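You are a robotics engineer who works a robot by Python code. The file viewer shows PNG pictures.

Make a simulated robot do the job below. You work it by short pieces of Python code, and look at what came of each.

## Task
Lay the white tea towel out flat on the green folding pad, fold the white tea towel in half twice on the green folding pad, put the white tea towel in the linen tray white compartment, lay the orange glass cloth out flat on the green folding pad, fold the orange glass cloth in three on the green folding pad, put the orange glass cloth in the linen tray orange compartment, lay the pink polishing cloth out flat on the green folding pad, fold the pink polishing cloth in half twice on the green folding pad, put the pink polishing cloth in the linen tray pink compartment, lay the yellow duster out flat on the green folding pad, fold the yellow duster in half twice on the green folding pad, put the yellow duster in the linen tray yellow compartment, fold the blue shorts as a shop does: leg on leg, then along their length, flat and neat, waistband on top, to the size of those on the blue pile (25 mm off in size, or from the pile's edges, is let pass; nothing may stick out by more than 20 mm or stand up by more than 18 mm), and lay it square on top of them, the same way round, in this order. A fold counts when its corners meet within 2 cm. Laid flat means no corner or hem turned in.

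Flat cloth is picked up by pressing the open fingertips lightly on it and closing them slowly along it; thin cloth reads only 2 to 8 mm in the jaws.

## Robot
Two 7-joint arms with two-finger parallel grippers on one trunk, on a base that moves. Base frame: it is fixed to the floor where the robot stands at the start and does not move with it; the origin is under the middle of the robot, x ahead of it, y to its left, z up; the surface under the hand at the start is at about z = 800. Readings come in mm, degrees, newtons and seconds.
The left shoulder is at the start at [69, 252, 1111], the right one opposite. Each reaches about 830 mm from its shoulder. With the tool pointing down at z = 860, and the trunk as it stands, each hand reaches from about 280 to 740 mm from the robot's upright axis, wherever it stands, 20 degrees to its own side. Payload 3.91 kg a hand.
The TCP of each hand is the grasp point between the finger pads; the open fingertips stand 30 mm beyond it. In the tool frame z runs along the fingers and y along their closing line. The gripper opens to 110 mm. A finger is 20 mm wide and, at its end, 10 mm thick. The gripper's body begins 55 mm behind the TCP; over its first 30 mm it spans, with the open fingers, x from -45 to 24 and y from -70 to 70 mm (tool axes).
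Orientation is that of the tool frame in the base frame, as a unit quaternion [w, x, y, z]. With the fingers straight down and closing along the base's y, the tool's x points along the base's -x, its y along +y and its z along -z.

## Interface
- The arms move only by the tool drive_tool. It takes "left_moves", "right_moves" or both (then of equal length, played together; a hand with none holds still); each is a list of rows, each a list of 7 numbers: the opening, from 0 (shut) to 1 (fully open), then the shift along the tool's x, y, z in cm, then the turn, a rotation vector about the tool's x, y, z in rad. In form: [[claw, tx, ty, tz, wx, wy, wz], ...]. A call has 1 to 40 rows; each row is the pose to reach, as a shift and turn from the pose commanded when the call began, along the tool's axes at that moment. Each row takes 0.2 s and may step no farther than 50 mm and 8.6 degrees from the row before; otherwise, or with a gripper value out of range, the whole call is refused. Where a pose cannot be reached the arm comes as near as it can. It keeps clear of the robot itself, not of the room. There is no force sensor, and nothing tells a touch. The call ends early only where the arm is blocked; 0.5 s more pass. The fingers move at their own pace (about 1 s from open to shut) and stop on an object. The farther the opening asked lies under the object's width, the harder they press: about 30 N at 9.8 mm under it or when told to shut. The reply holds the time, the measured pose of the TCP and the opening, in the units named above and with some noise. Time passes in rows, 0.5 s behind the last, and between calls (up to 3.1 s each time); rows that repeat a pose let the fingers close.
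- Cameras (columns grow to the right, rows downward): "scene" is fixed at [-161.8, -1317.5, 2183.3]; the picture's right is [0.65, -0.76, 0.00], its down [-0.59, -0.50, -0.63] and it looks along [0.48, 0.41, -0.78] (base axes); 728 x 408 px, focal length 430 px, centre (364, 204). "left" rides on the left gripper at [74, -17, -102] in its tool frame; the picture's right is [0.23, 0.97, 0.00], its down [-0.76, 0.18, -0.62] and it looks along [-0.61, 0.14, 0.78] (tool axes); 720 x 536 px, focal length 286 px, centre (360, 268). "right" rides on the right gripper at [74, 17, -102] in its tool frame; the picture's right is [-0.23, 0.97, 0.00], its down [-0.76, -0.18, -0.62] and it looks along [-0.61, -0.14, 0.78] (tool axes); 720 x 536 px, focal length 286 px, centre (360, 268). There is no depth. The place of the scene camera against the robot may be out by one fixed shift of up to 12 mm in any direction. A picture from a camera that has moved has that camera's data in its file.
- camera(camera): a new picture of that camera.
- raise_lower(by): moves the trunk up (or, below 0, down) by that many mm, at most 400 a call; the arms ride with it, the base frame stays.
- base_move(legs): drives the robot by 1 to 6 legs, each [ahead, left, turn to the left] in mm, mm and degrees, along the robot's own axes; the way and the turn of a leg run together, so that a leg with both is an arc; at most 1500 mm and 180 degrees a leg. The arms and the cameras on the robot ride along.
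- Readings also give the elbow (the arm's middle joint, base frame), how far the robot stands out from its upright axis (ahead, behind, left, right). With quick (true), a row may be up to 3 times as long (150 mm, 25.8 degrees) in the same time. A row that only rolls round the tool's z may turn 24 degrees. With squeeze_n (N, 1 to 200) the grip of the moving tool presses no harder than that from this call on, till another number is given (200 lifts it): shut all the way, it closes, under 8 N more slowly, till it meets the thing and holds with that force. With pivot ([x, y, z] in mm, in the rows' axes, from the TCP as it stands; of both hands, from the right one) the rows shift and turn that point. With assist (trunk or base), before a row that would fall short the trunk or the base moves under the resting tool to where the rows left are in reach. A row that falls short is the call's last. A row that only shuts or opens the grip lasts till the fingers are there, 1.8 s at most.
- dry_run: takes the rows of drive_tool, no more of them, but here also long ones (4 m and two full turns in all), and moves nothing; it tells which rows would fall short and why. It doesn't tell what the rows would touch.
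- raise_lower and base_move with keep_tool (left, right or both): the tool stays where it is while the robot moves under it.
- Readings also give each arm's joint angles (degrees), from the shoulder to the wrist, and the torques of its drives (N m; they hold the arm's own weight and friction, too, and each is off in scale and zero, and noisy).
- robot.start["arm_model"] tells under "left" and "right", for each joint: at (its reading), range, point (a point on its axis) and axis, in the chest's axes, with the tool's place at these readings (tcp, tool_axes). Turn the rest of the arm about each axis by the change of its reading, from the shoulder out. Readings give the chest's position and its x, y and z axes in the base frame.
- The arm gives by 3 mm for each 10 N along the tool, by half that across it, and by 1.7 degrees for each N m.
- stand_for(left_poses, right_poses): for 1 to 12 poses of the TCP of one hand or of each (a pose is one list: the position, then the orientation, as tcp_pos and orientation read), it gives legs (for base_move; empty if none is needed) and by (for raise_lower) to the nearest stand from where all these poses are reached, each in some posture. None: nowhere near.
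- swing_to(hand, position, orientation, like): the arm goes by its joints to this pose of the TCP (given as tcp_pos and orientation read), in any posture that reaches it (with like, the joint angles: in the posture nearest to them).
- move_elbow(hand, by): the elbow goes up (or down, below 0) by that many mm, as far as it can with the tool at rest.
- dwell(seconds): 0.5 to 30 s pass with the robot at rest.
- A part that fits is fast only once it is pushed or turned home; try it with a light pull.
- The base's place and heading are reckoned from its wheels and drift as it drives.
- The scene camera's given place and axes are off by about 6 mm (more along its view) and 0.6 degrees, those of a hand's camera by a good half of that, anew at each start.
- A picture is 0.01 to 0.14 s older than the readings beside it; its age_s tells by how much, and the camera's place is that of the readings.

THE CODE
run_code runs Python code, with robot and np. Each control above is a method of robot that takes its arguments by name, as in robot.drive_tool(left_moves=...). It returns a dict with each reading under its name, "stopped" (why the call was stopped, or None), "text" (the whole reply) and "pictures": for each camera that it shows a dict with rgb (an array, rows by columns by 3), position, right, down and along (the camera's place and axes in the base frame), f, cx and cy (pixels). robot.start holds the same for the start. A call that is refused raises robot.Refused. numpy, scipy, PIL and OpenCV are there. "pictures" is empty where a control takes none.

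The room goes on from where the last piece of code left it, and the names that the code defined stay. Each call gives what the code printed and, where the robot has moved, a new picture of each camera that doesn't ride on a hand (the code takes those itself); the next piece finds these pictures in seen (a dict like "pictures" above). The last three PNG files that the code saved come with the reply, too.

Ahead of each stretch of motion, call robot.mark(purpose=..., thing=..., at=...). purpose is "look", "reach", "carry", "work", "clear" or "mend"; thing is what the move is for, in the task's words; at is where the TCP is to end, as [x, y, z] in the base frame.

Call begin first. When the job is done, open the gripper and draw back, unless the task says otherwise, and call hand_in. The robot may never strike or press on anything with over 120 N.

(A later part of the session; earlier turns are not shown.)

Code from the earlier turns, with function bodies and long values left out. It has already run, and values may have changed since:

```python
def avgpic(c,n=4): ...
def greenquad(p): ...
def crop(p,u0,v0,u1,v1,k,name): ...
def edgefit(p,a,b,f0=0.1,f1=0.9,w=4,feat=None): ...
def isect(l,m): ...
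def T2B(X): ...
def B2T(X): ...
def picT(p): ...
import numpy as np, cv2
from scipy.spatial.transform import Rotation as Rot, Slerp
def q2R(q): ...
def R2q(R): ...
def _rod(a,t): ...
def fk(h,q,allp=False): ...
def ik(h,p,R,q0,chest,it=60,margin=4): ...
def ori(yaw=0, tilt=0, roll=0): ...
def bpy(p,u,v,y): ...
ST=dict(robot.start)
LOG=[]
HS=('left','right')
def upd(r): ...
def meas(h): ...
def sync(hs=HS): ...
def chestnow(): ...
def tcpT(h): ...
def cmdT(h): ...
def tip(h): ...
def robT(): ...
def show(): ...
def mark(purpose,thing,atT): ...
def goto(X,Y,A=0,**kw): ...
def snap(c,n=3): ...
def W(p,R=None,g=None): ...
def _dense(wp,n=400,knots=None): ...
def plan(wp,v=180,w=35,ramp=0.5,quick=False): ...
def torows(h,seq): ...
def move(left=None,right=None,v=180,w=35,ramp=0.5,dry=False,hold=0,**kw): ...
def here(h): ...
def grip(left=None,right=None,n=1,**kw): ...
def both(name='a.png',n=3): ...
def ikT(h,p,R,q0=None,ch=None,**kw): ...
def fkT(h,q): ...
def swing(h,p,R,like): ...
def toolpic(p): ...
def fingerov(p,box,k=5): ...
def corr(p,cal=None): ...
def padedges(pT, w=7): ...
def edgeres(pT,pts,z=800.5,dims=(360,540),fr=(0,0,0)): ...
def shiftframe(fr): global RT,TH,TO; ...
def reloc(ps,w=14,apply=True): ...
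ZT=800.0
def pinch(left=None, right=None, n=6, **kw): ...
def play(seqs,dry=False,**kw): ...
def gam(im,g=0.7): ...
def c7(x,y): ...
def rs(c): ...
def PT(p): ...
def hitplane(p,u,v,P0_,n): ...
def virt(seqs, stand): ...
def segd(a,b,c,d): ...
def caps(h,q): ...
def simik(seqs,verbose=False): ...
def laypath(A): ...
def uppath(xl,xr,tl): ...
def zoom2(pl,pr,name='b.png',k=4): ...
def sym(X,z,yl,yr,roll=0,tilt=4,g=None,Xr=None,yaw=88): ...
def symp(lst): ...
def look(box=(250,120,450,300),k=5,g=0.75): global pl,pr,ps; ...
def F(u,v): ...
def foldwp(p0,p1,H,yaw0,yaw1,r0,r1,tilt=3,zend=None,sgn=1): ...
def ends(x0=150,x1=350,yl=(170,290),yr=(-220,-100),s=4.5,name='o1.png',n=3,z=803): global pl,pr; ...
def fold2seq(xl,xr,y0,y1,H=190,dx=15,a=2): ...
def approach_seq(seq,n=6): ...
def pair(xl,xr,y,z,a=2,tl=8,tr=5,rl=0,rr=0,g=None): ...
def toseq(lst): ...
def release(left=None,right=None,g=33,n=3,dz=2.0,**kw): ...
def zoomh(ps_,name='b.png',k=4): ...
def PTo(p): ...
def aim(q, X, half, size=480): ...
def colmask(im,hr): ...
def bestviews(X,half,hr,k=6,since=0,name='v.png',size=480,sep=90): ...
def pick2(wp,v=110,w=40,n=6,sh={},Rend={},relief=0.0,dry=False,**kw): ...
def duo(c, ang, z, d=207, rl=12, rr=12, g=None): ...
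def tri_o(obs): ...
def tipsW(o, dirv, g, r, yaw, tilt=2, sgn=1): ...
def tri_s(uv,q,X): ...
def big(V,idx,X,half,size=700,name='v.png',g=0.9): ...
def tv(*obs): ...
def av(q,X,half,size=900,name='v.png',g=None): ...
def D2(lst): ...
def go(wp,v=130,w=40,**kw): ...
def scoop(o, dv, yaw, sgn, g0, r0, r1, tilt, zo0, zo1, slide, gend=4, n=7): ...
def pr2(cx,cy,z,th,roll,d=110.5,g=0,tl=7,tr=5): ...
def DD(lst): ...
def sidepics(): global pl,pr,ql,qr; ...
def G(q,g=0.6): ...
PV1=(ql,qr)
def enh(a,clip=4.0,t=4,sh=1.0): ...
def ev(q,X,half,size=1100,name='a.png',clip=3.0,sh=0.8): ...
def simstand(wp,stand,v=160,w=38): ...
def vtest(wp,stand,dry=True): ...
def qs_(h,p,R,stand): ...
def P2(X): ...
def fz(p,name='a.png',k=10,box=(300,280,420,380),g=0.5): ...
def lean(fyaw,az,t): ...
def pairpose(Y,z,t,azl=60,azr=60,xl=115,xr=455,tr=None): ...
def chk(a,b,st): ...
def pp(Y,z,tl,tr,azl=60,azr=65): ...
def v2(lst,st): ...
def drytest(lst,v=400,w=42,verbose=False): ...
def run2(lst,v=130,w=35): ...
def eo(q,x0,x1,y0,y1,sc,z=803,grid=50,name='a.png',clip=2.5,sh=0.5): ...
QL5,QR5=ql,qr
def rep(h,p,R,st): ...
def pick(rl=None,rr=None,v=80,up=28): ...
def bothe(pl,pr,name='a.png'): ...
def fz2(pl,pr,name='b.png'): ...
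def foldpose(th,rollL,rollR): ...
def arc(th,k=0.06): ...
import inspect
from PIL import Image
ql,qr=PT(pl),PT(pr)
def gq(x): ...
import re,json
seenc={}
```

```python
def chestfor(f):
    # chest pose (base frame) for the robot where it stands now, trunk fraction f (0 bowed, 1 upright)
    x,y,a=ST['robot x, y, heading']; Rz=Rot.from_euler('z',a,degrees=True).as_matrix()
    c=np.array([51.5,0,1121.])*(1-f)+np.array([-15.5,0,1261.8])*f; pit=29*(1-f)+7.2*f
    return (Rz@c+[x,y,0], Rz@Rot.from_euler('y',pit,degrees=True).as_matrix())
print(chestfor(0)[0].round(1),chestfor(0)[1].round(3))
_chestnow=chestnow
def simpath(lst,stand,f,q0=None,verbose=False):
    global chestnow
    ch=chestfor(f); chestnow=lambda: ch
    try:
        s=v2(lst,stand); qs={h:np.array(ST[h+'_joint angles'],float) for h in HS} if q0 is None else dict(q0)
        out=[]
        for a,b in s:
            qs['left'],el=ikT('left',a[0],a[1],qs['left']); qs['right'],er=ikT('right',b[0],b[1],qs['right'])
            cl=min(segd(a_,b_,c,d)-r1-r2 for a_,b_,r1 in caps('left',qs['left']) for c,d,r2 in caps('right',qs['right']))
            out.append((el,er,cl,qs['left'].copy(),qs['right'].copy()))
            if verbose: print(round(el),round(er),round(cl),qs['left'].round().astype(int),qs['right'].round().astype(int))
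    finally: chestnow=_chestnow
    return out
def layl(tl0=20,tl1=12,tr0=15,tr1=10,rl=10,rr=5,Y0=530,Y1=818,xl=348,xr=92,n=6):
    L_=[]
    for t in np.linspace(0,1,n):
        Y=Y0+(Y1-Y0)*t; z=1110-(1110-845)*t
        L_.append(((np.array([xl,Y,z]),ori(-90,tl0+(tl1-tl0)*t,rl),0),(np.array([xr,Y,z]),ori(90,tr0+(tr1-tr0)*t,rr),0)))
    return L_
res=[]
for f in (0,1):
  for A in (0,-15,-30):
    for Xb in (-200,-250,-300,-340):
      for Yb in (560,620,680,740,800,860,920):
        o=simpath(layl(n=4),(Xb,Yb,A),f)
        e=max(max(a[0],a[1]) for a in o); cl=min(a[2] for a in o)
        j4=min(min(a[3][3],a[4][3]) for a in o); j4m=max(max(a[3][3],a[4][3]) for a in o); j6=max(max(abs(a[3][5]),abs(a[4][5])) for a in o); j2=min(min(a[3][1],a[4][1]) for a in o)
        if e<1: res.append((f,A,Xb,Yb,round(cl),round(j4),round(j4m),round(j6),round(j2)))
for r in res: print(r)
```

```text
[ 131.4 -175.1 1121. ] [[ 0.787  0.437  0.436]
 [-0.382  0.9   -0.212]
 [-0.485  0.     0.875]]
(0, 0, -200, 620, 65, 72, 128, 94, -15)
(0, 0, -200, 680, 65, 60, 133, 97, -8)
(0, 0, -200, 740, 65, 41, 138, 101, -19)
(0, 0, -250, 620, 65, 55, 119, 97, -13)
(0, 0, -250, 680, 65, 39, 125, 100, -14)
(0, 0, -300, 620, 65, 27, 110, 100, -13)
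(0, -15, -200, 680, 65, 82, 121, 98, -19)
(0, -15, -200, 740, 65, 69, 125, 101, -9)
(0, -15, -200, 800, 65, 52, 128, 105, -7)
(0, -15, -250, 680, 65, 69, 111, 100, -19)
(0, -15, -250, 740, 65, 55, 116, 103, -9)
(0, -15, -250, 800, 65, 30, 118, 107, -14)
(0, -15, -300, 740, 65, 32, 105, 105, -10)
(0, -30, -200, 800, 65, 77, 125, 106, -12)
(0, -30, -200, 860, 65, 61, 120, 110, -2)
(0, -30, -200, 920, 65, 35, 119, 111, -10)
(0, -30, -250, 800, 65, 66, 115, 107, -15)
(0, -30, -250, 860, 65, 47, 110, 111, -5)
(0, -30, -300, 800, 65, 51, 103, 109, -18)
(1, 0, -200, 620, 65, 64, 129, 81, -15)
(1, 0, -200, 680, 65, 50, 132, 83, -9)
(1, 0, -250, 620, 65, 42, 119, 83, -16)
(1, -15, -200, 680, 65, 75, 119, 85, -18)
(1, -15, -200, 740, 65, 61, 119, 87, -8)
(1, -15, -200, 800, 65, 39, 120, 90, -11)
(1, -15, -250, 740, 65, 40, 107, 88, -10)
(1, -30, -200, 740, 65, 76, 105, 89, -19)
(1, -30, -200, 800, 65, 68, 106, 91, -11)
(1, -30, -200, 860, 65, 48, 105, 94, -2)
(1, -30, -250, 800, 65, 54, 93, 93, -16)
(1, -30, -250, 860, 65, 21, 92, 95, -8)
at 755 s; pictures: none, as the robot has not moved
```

```python
def liftl(tl=25,tr=25,rl=15,rr=0,Y=235,xl=280,xr=24,z1=1110,dx=0,dY=0,n=4):
    L_=[]
    for t in np.linspace(0,1,n):
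        z=815+(z1-815)*t
        L_.append(((np.array([xl+dx*t,Y+dY*t,z]),ori(-90,8+(tl-8)*t,-5+(rl+5)*t),0),(np.array([xr+dx*t,Y+dY*t,z]),ori(90,6+(tr-6)*t,-5+(rr+5)*t),0)))
    return L_
print(ori(-90,0,10)[:,2],ori(90,0,10)[:,2],ori(-90,10,0)[:,2])
for kw in [dict(),dict(tr=35,tl=30),dict(tr=35,tl=30,rl=25,dx=30)]:
    print(kw); drytest(liftl(**kw))
for st in [(-250,650,0),(-250,740,-15),(-250,820,-30),(-280,800,-30)]:
    print(st); drytest(v2(layl(tl0=25,tr0=25,n=4)[::-1],st))
```

```text
[ 1.73648178e-01  3.85576410e-17 -9.84807753e-01] [-1.73648178e-01  3.85576410e-17 -9.84807753e-01] [ 3.85576410e-17 -1.73648178e-01 -9.84807753e-01]
{}
9 rows; sim [ 0.3 84.6]
DRY 9 every row is in reach
{'tr': 35, 'tl': 30}
9 rows; sim [ 0.3 87.7]
DRY 9 every row is in reach
{'tr': 35, 'tl': 30, 'rl': 25, 'dx': 30}
10 rows; sim [ 0.3 83.3]
DRY 10 every row is in reach
(-250, 650, 0)
12 rows; sim [ 0.2 60.2]
DRY 12 every row is in reach
(-250, 740, -15)
12 rows; sim [ 0.3 66.4]
DRY 12 every row is in reach
(-250, 820, -30)
13 rows; sim [ 0.3 66.6]
DRY 13 every row is in reach
(-280, 800, -30)
13 rows; sim [ 0.1 66.4]
DRY 13 every row is in reach
at 755 s; pictures: scene
```

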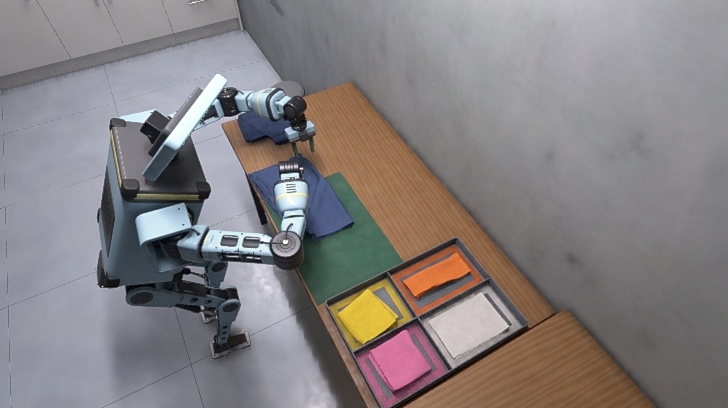

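```python
print(ql['position'].round(),qr['position'].round(),ZT)
ps=snap('scene',8); qs=PT(ps)
eo(qs,-60,380,-80,500,1.8,z=808,name='a.png',clip=3)
eo(ql,-40,330,100,420,2.8,z=825,name='b.png')
eo(qr,-40,330,-40,380,2.6,z=825,name='c.png')
```

```text
[ 206.  408. 1050.] [  83.   11. 1024.] 800.0
at 755 s; pictures: a.png, b.png, c.png
```

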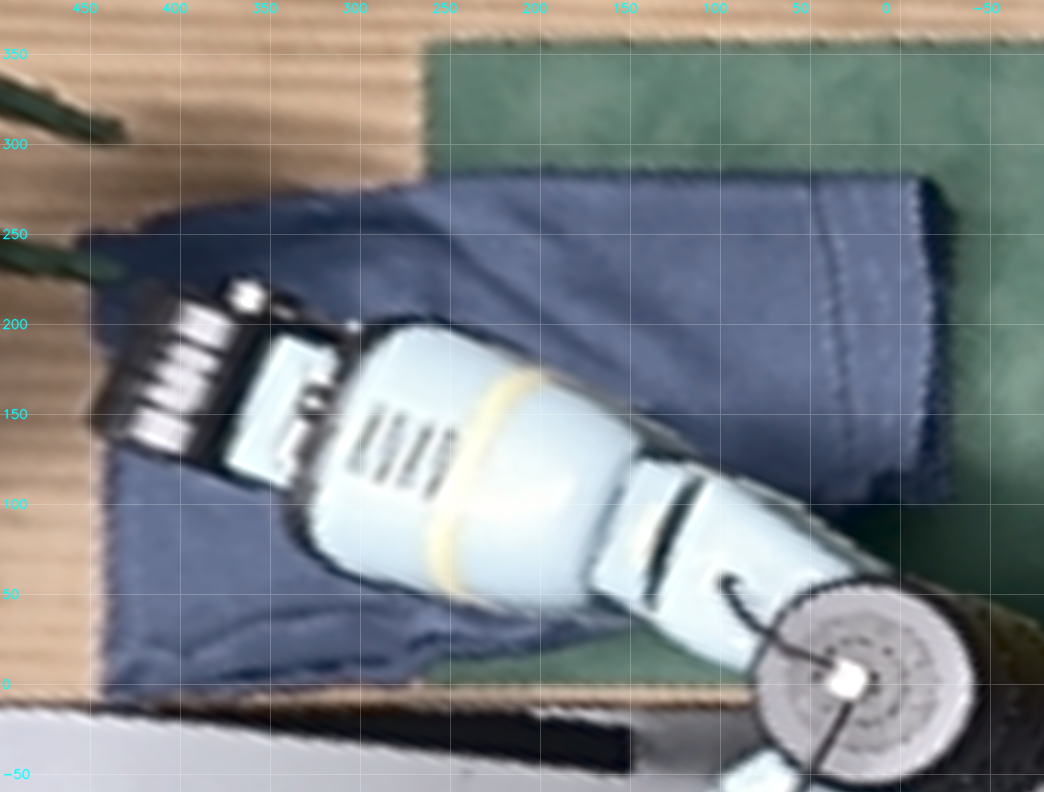

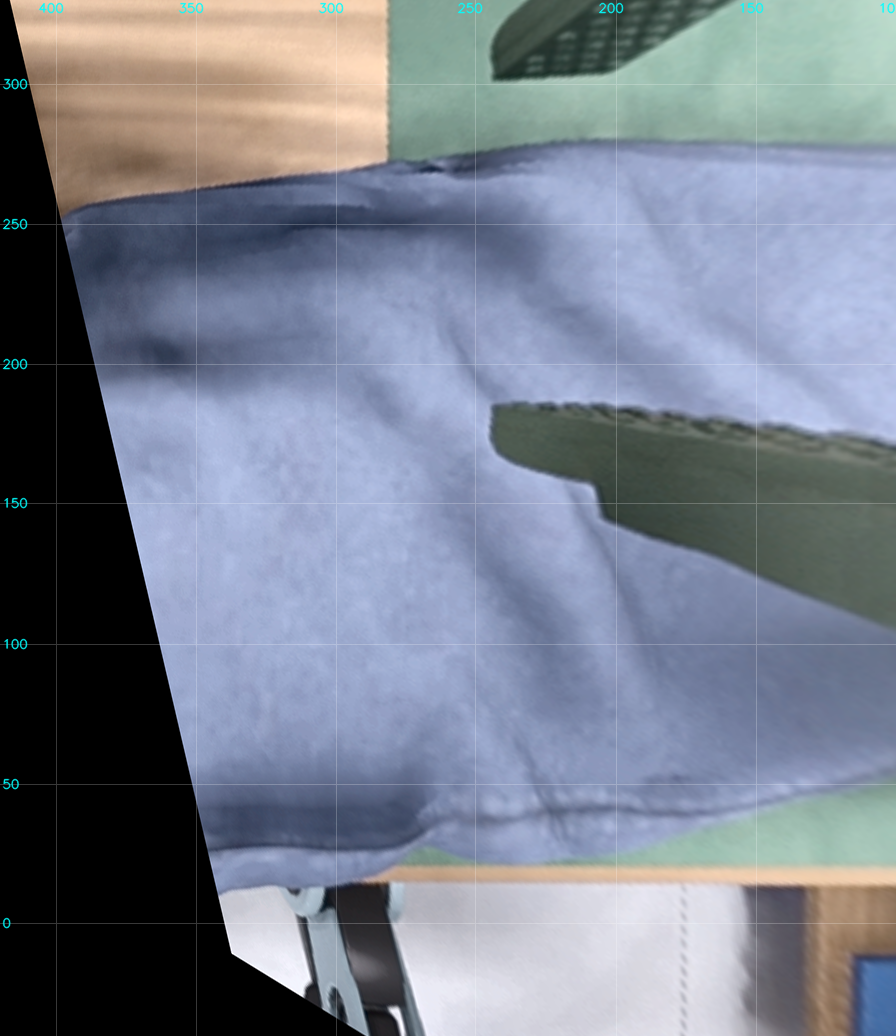

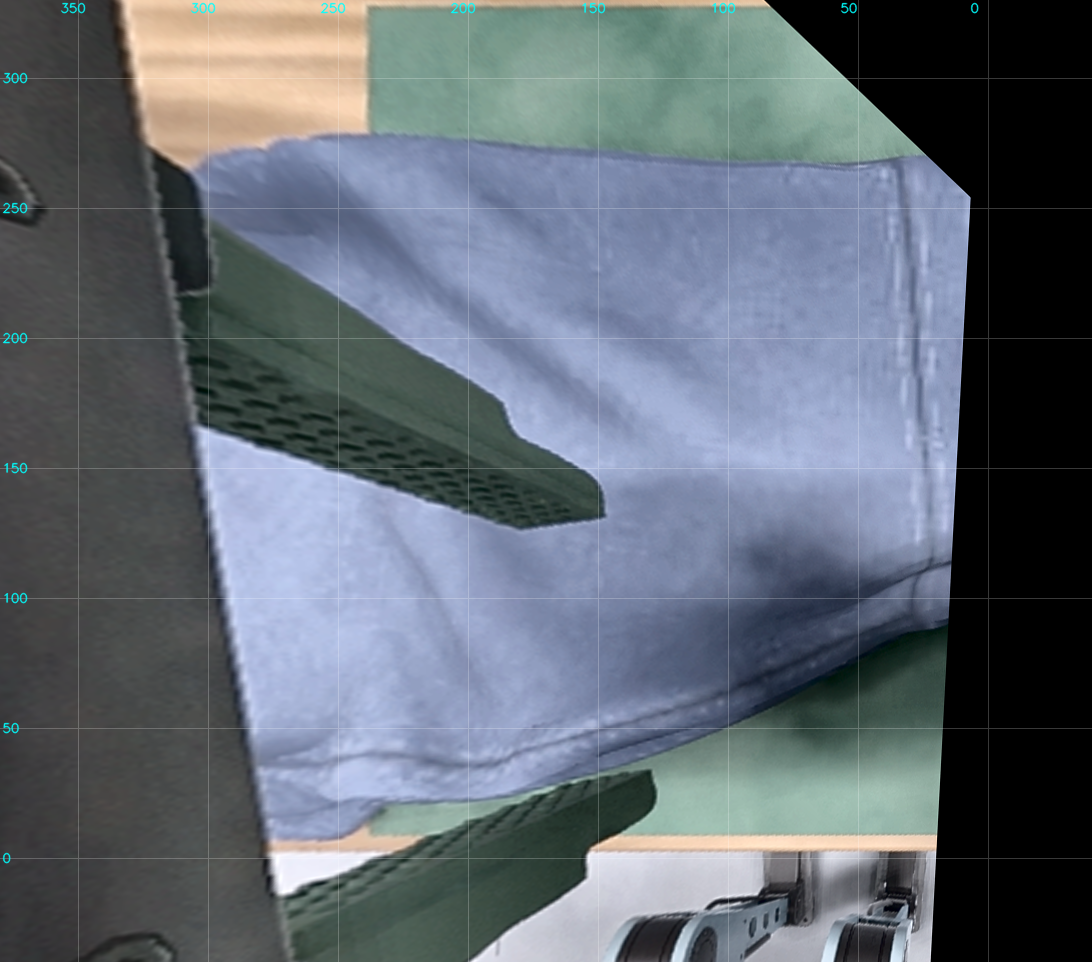

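```python
wpL=[W((250,180,885),ori(-90,18,0),30),W((268,88,850),ori(-90,25,0),10),W((270,78,817),ori(-90,25,0),10)]
wpR=[W((200,25,885),ori(92,12,0),30),W((266,2,845),ori(90,16,0),6),W((268,0,810),ori(90,16,0),6)]
s=plan({'left':wpL,'right':wpR},130,38); print(np.round(simik(s),1)); play(s,dry=True)
gl=[(270,78),(271,140),(271,200),(263,265),(253,330),(242,400),(235,450)]
o=simpath([((np.array([x,y,816.]),ori(-90,25,0),10),(np.array([268,0,810.]),ori(90,16,0),6)) for x,y in gl],tuple(robT()),0,verbose=True)
```

```text
[16.4 54.7]
DRY 14 left hand would fall short: row 12, 13, 14 (row 12: the arm is stretched; short by 23.0 mm and 1.0 degrees; the last pose is in reach with the trunk moved by -100.0 mm; with assist the robot looks for a place from which the rows are in reach)
9 0 53 [109 -19 -90  15 106 -66 -59] [106  27 -80  55  93 -80 -68]
0 0 111 [110  -4 -91  35 105 -66 -53] [106  27 -80  55  93 -80 -68]
0 0 171 [110   8 -91  49 104 -66 -51] [106  27 -80  55  93 -80 -68]
0 0 236 [110  19 -92  61 104 -65 -51] [106  27 -80  55  93 -80 -68]
0 0 301 [110  29 -91  69 105 -66 -53] [106  27 -80  55  93 -80 -68]
0 0 372 [109  39 -91  74 106 -67 -58] [106  27 -80  55  93 -80 -68]
0 0 394 [109  45 -90  75 107 -68 -63] [106  27 -80  55  93 -80 -68]
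at 755 s; pictures: scene
```

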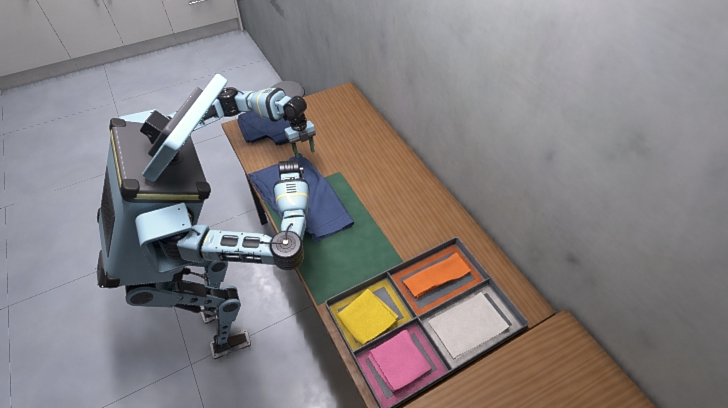

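```python
wpL=[W((250,200,885),ori(-90,18,0),30),W((268,125,848),ori(-90,25,0),10),W((270,122,817),ori(-90,25,0),10)]
mark('reach','blue shorts',(270,122,817))
go({'left':wpL,'right':wpR},v=130,w=38)
pl,pr=both()
bothe(pl,pr,'a.png')
```

```text
sim [ 0.3 93.2]
DRY 13 every row is in reach
left tip [269.8 122.5 818.7] err [-0.2  0.5  1.7] ang 0.2 gap 9.4 q [106 -10 -74  29  88 -72 -55]
right tip [ 2.694e+02 -3.000e-01  8.123e+02] err [ 1.4 -0.3  2.3] ang 0.3 gap 5.8 q [106  27 -81  54  94 -80 -68]
robot [-377.4  235.3   -2.6] chest 1121.3 t 758.2 stopped None
at 758 s; pictures: scene, a.png
```

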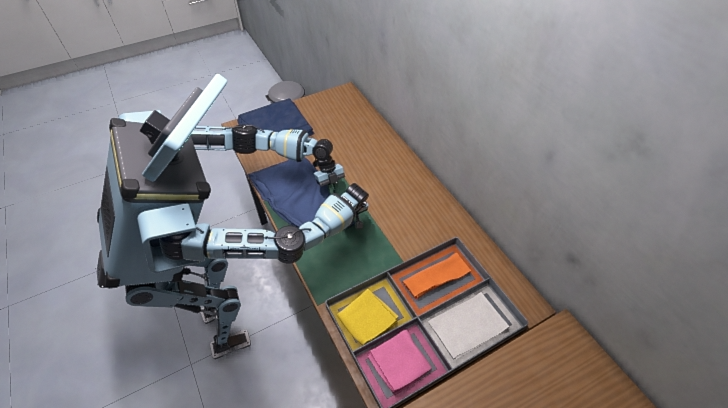

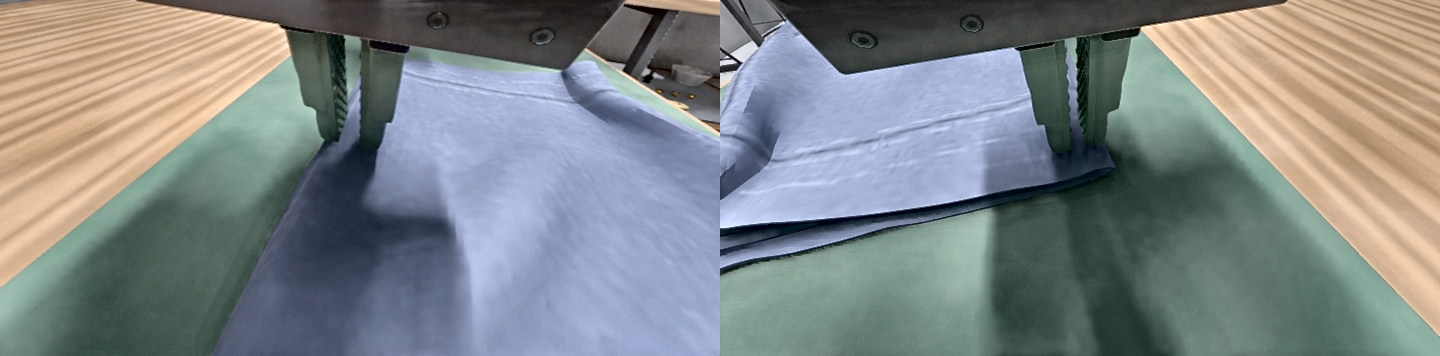

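```python
ql,qr=PT(pl),PT(pr); QA,QB=ql,qr
print(ql['position'].round(),qr['position'].round())
VA=ev(ql,(110,20,815),110,900,'a.png')
VB=ev(qr,(150,10,812),110,900,'b.png')
ps=snap('scene',8); qs=PT(ps)
eo(qs,-60,380,-80,500,1.8,z=808,name='c.png',clip=3)
```

```text
[249. 247. 907.] [ 256. -108.  919.]
at 758 s; pictures: a.png, b.png, c.png
```

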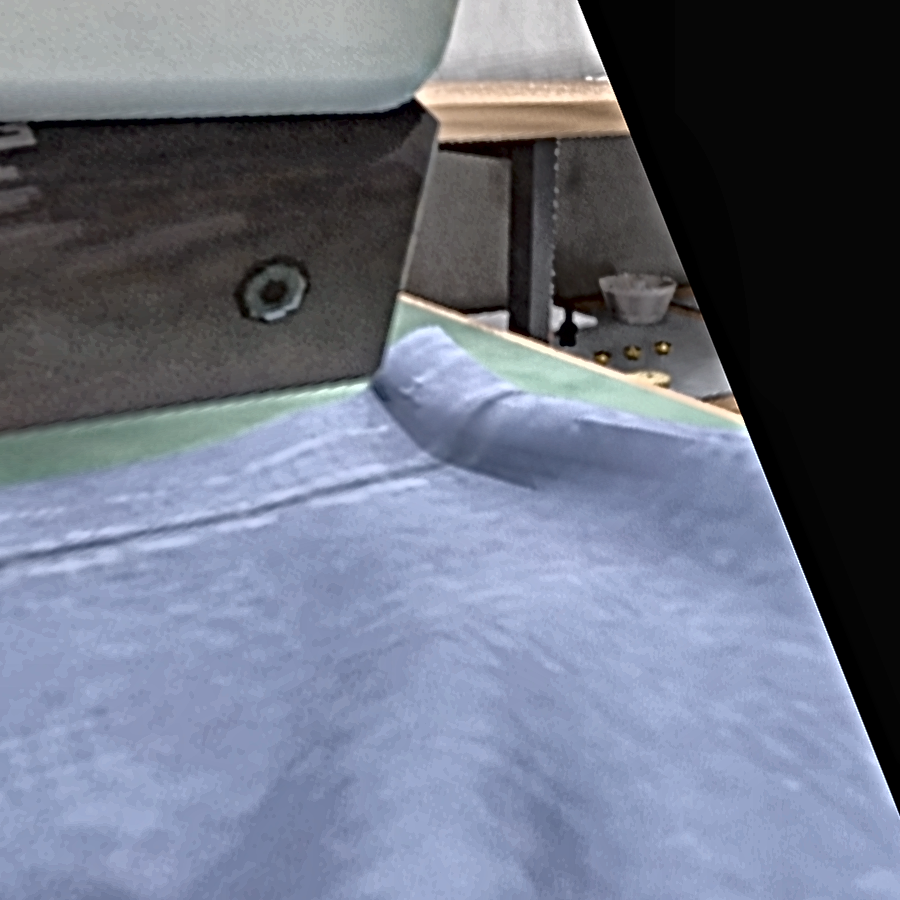

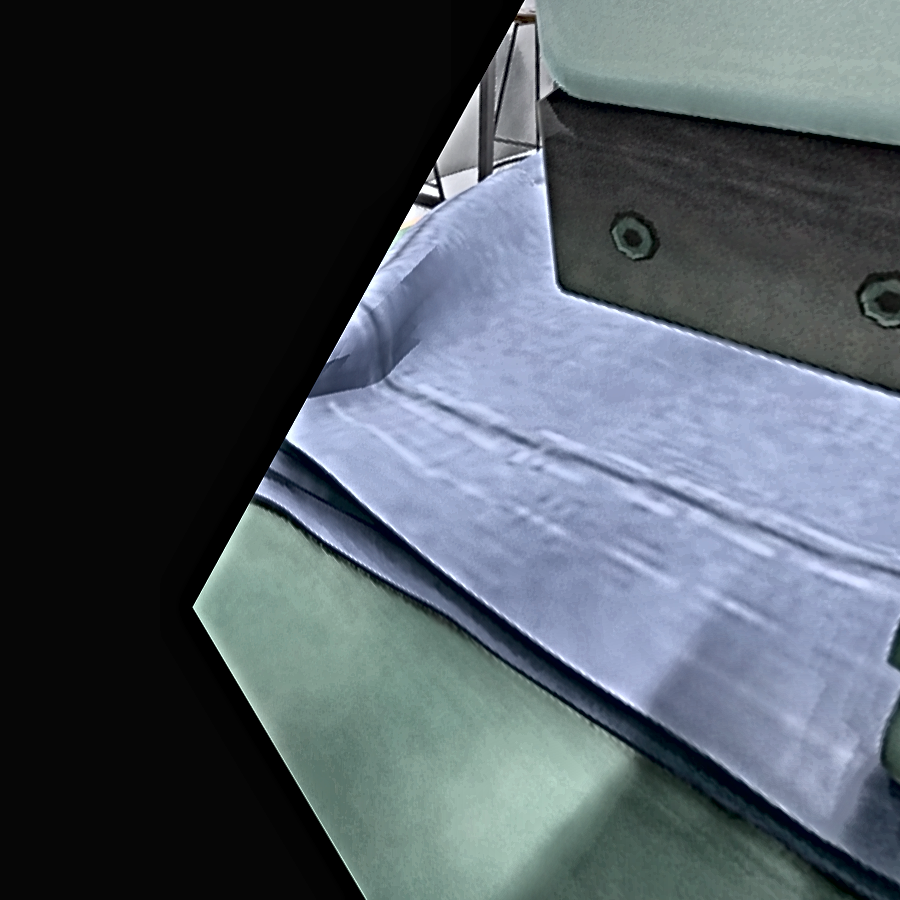

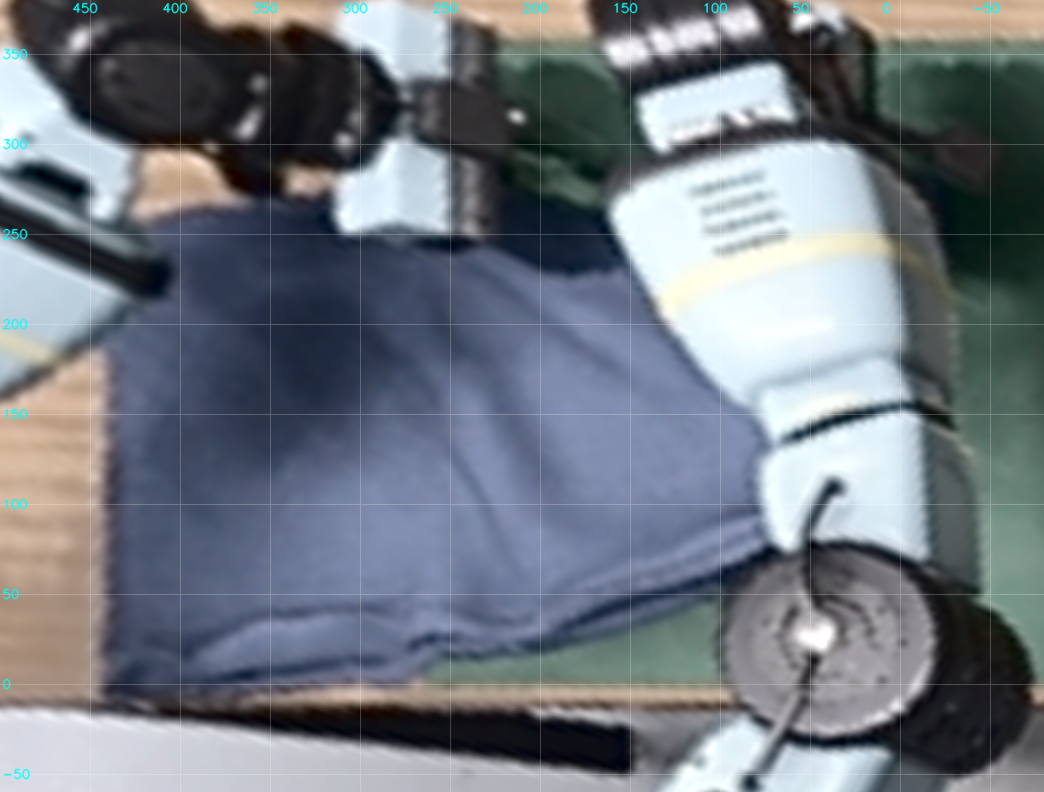

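```python
mark('work','blue shorts',(235,455,830))
go({'left':[W((271,200,816),ori(-90,25,0),10),W((266,250,816),ori(-90,25,0),10)]},v=90,w=38)
pl,pr=both()
bothe(pl,pr,'a.png')
```

```text
sim [ 0.1 96.5]
DRY 10 every row is in reach
left tip [265.3 251.  815.9] err [-0.7  1.  -0.1] ang 0.2 gap 9.4 q [102  16 -74  58  89 -74 -50]
right tip [269.4   0.  812.3] err [1.3 0.  2.3] ang 0.4 gap 5.9 q [106  27 -81  54  94 -80 -68]
robot [-377.4  235.3   -2.6] chest 1120.9 t 760.4 stopped None
at 760 s; pictures: scene, a.png
```

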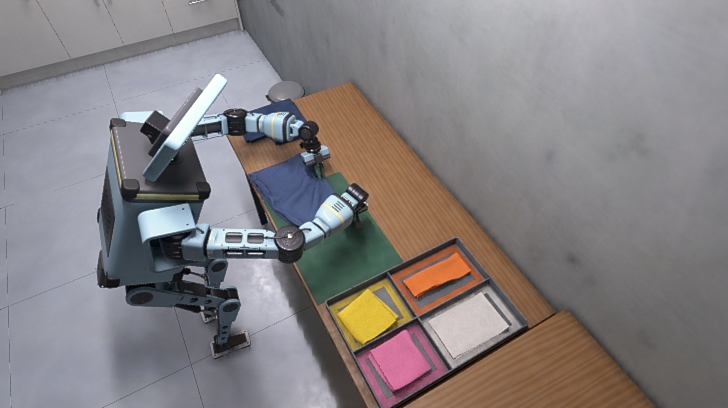

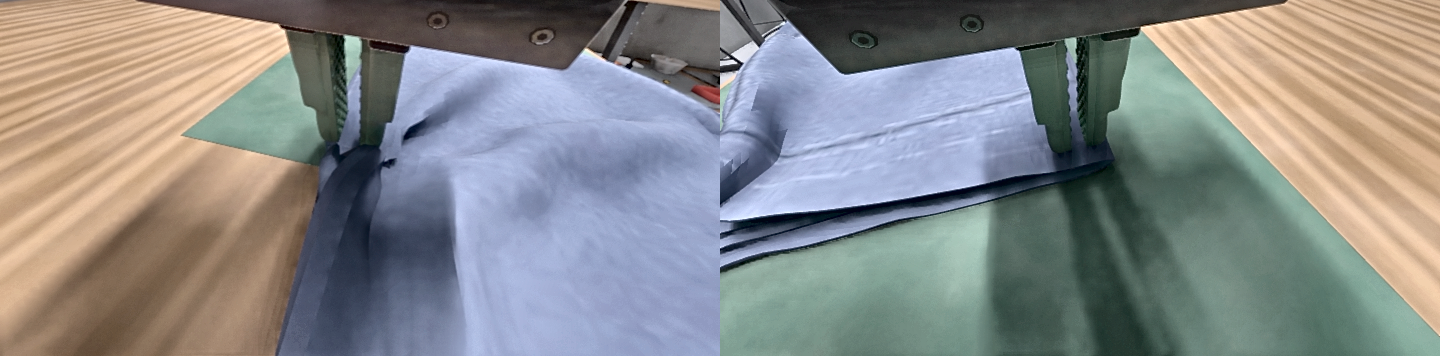

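```python
ql=PT(pl); QC=ql
print(ql['position'].round())
VA=ev(ql,(255,275,812),60,1000,'a.png',clip=4)
Image.fromarray(enh(gam(pl['rgb'][::-1,::-1],0.5),4,4,0.3)).resize((1440,1072),Image.LANCZOS).save('b.png')
```

```text
[248. 375. 904.]
at 760 s; pictures: a.png, b.png
```

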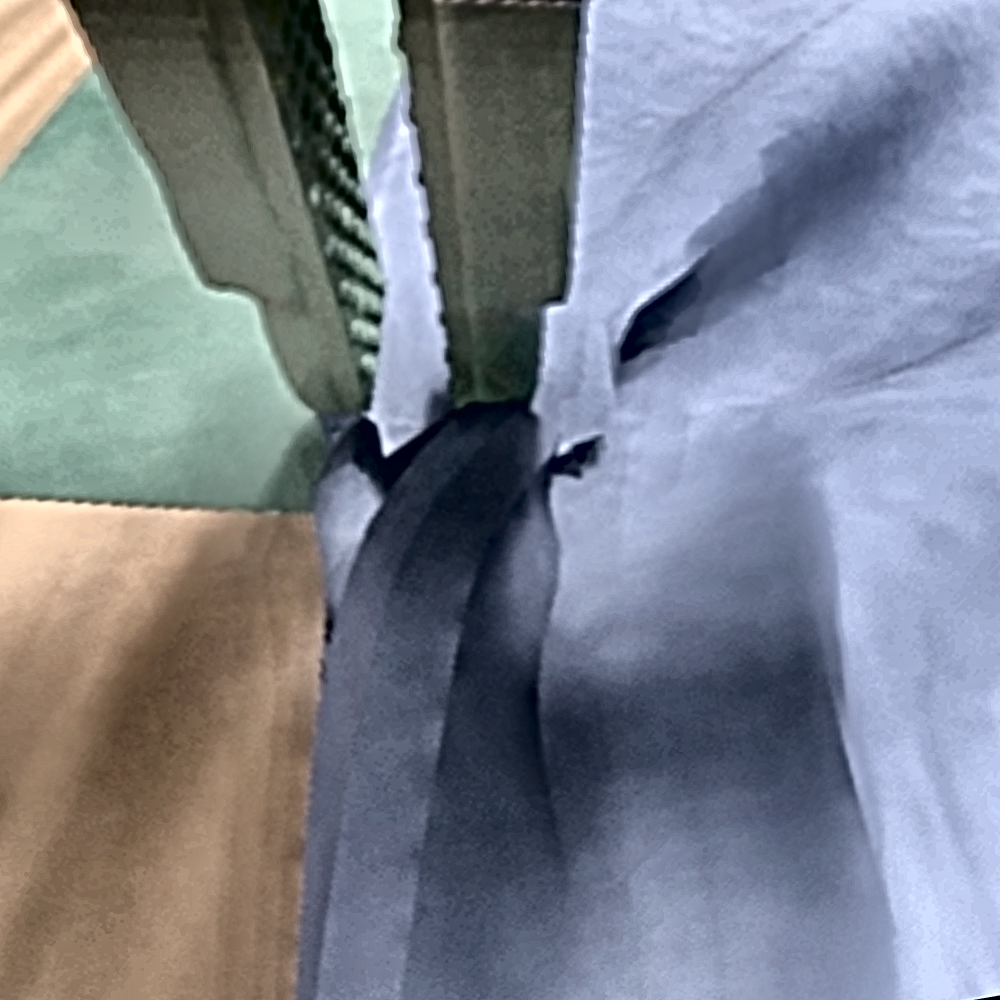

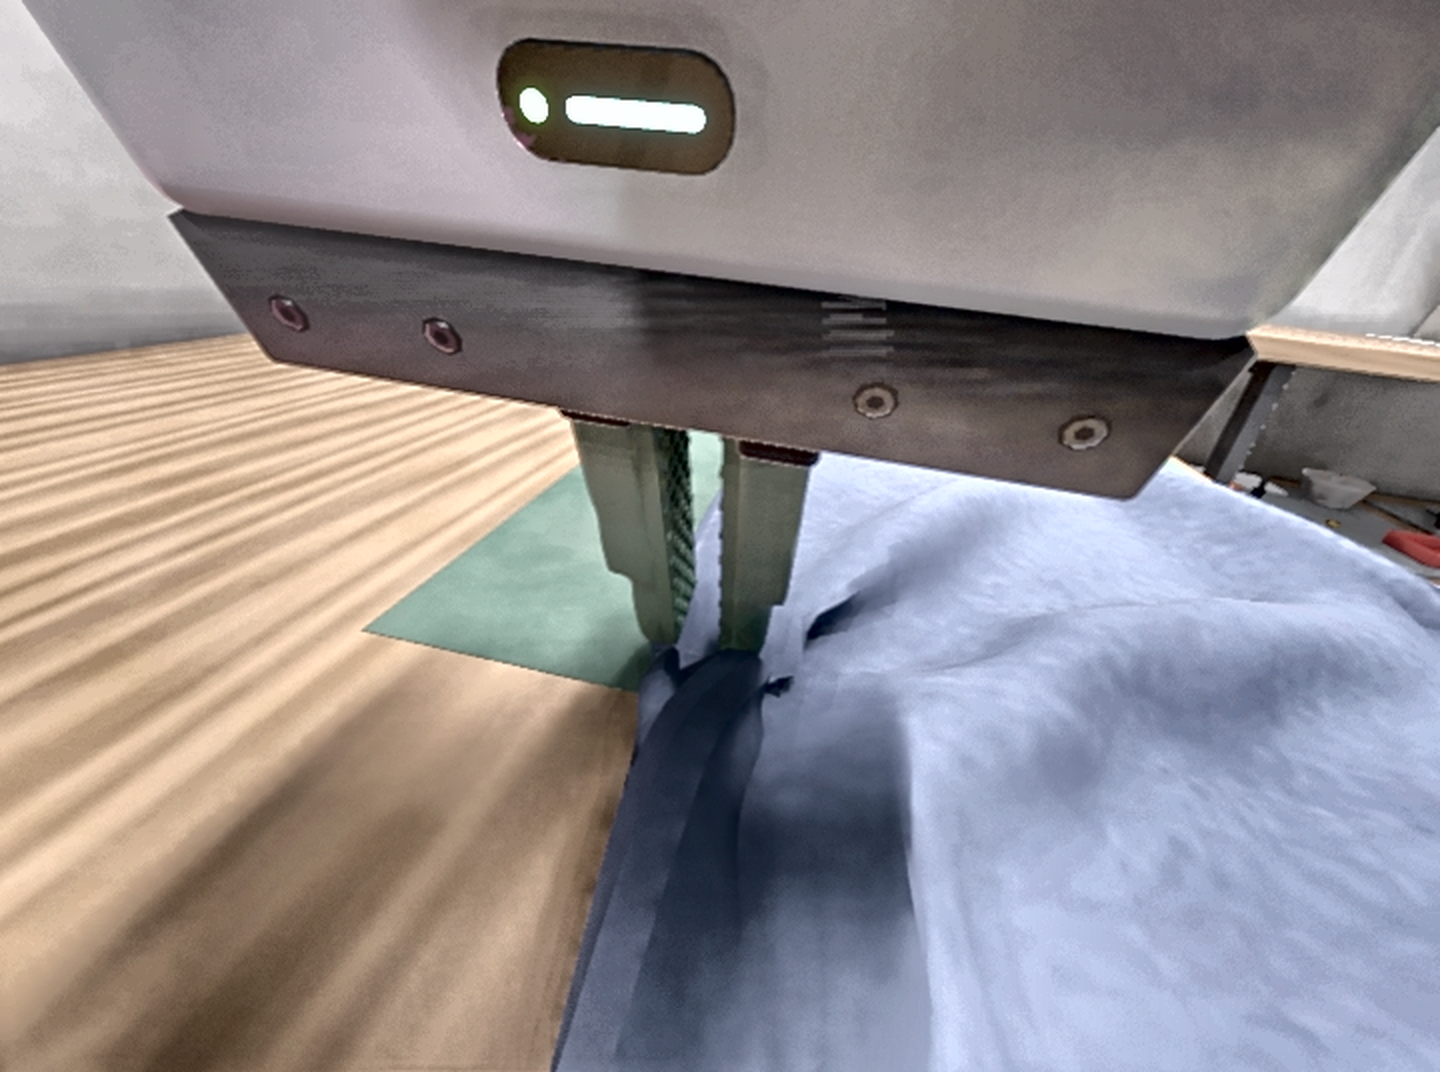

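```python
def spread(o,dv,yaw,sgn,g0=20,g1=72,zp=807.5,dz=4.5,tilt=8,n=5):
    rows=[]
    for i in range(n+1):
        g=g0+(g1-g0)*i/n; r=np.degrees(np.arcsin(dz/g0 if False else dz/max(g,30)))
        p,R=tipsW((o[0],o[1],zp),np.array(dv,float),g,r,yaw,tilt,sgn); rows.append((p,R,g))
    return rows
rows=spread((220,298),(1,0),-90,1)
for r in rows: print(r[0].round(1),r[1][:,2].round(2),r[2])
wp={'left':[W((260,252,838),ori(-90,20,2),12),W(rows[0][0]+[0,0,24],rows[0][1],20),W(*rows[0])]}
s=plan(wp,110,38); s['left']=list(s['left'])+rows[1:]+[rows[-1]]
s['left']+= [(rows[-1][0]+np.array([-2*k,6*k,12*k]),rows[-1][1],72-8*k) for k in (1,2,3)]
print(np.round(simik(s),1)); play(s,dry=True)
mark('work','blue shorts',(250,316,846))
play(s); show()
pl,pr=both(); ql=PT(pl)
VA=ev(ql,(250,300,812),110,1000,'a.png',clip=4)
```

```text
[229.9 298.  809. ] [ 0.15 -0.14 -0.98] 20.0
[235.  298.  809.8] [ 0.15 -0.14 -0.98] 30.4
[240.3 298.  809.8] [ 0.11 -0.14 -0.98] 40.8
[245.5 298.  809.8] [ 0.09 -0.14 -0.99] 51.2
[250.7 298.  809.8] [ 0.07 -0.14 -0.99] 61.6
[255.9 298.  809.8] [ 0.06 -0.14 -0.99] 72.0
[  0.3 221.4]
DRY 17 every row is in reach
left tip [251.  319.2 846.6] err [1.  3.3 0.8] ang 0.2 gap 47.8 q [109  22 -82  72  82 -83 -38]
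right tip [269.5  -0.  812.4] err [ 1.5 -0.   2.4] ang 0.4 gap 5.9 q [106  27 -81  54  94 -80 -68]
robot [-377.4  235.3   -2.6] chest 1121.0 t 764.3 stopped None
at 764 s; pictures: scene, a.png
```

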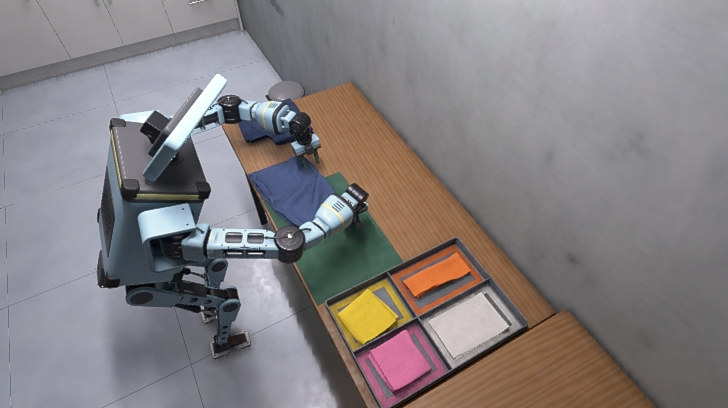

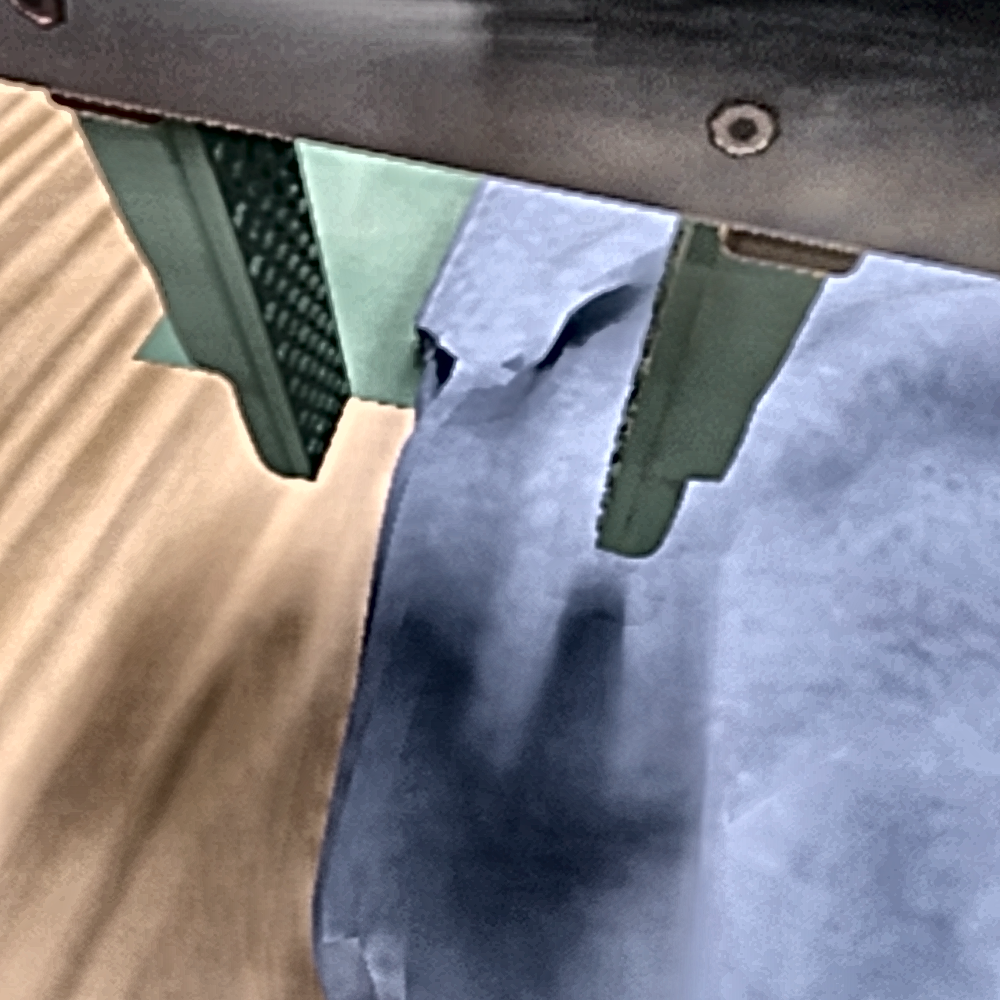

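```python
QD=ql
eo(ql,130,330,200,440,4,z=812,name='a.png',clip=3)
ps=snap('scene',8); qs=PT(ps)
eo(qs,-60,380,-80,500,1.8,z=808,name='c.png',clip=3)
```

```text
at 764 s; pictures: a.png, c.png
```

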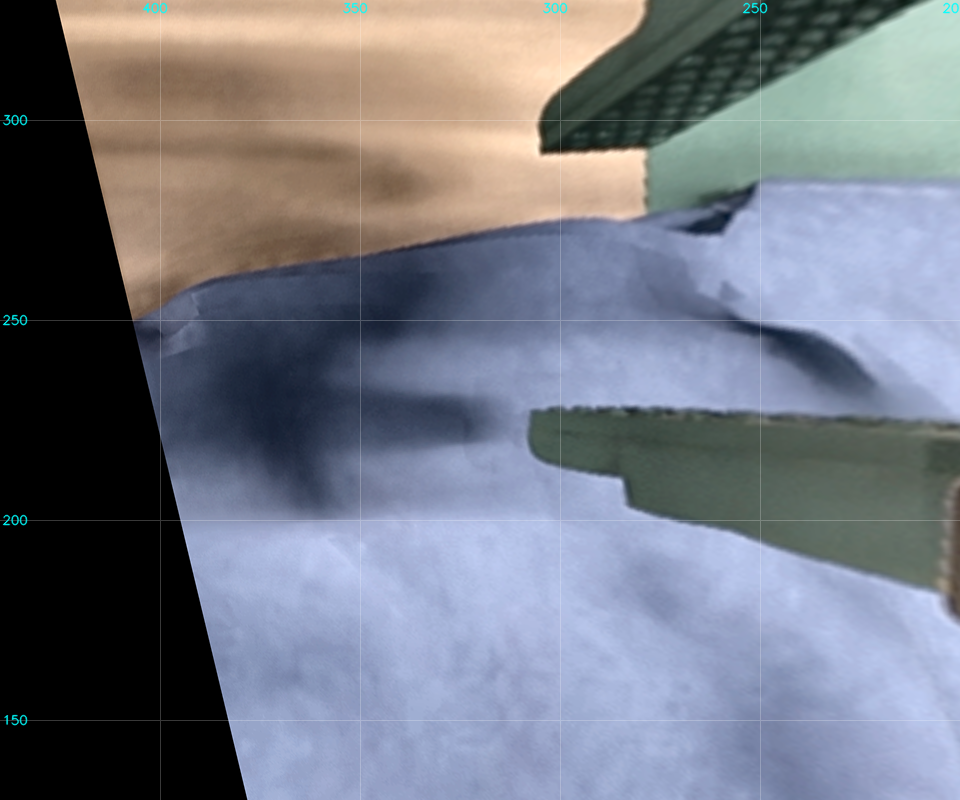

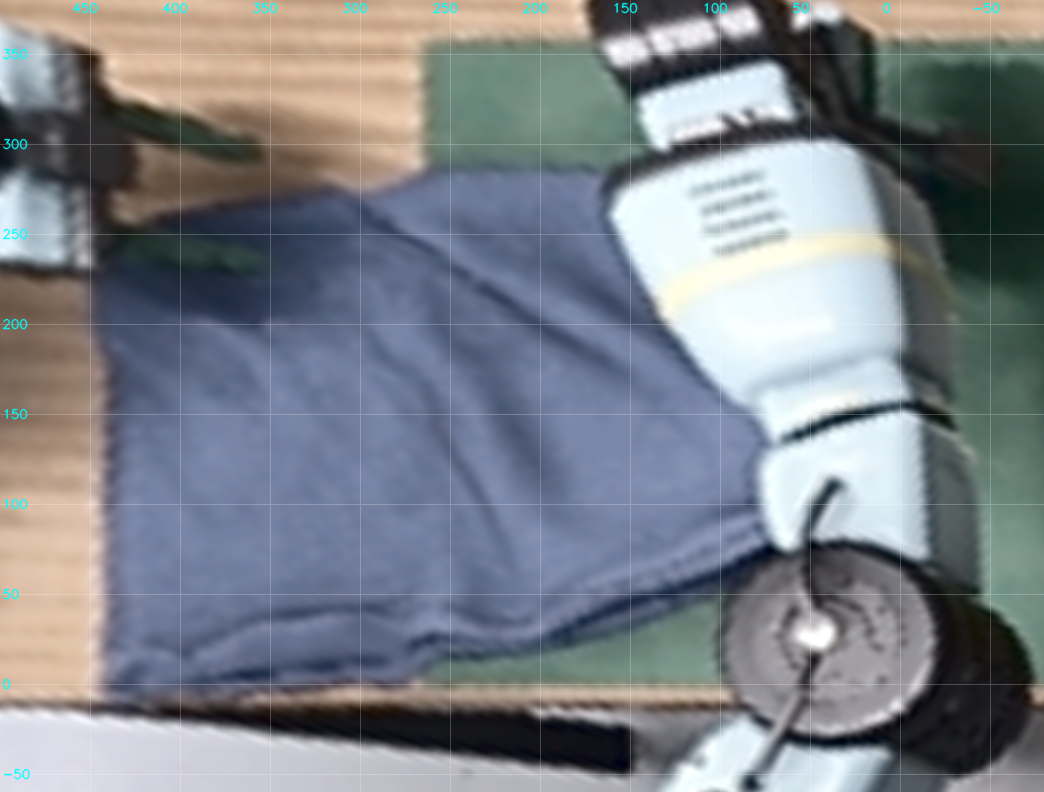

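```python
mark('reach','blue shorts',(215,408,850))
go({'left':[W((215,408,850),ori(-90,8,8),20)]},v=130,w=38)
pl,pr=both(); ql=PT(pl); QE=ql
print(ql['position'].round())
eo(ql,110,310,300,500,4.5,z=812,name='a.png',clip=3)
VA=ev(ql,(235,410,812),70,1000,'b.png',clip=4)
```

```text
sim [  0.3 272.2]
DRY 7 every row is in reach
left tip [214.3 409.6 851.4] err [-0.6  1.6  1.4] ang 0.2 gap 20.3 q [108  41 -81  93  80 -81 -36]
right tip [269.4   0.  812.4] err [1.3 0.  2.4] ang 0.4 gap 5.9 q [106  27 -81  54  94 -80 -68]
robot [-377.4  235.3   -2.6] chest 1120.8 t 766.4 stopped None
[175. 502. 968.]
at 766 s; pictures: scene, a.png, b.png
```

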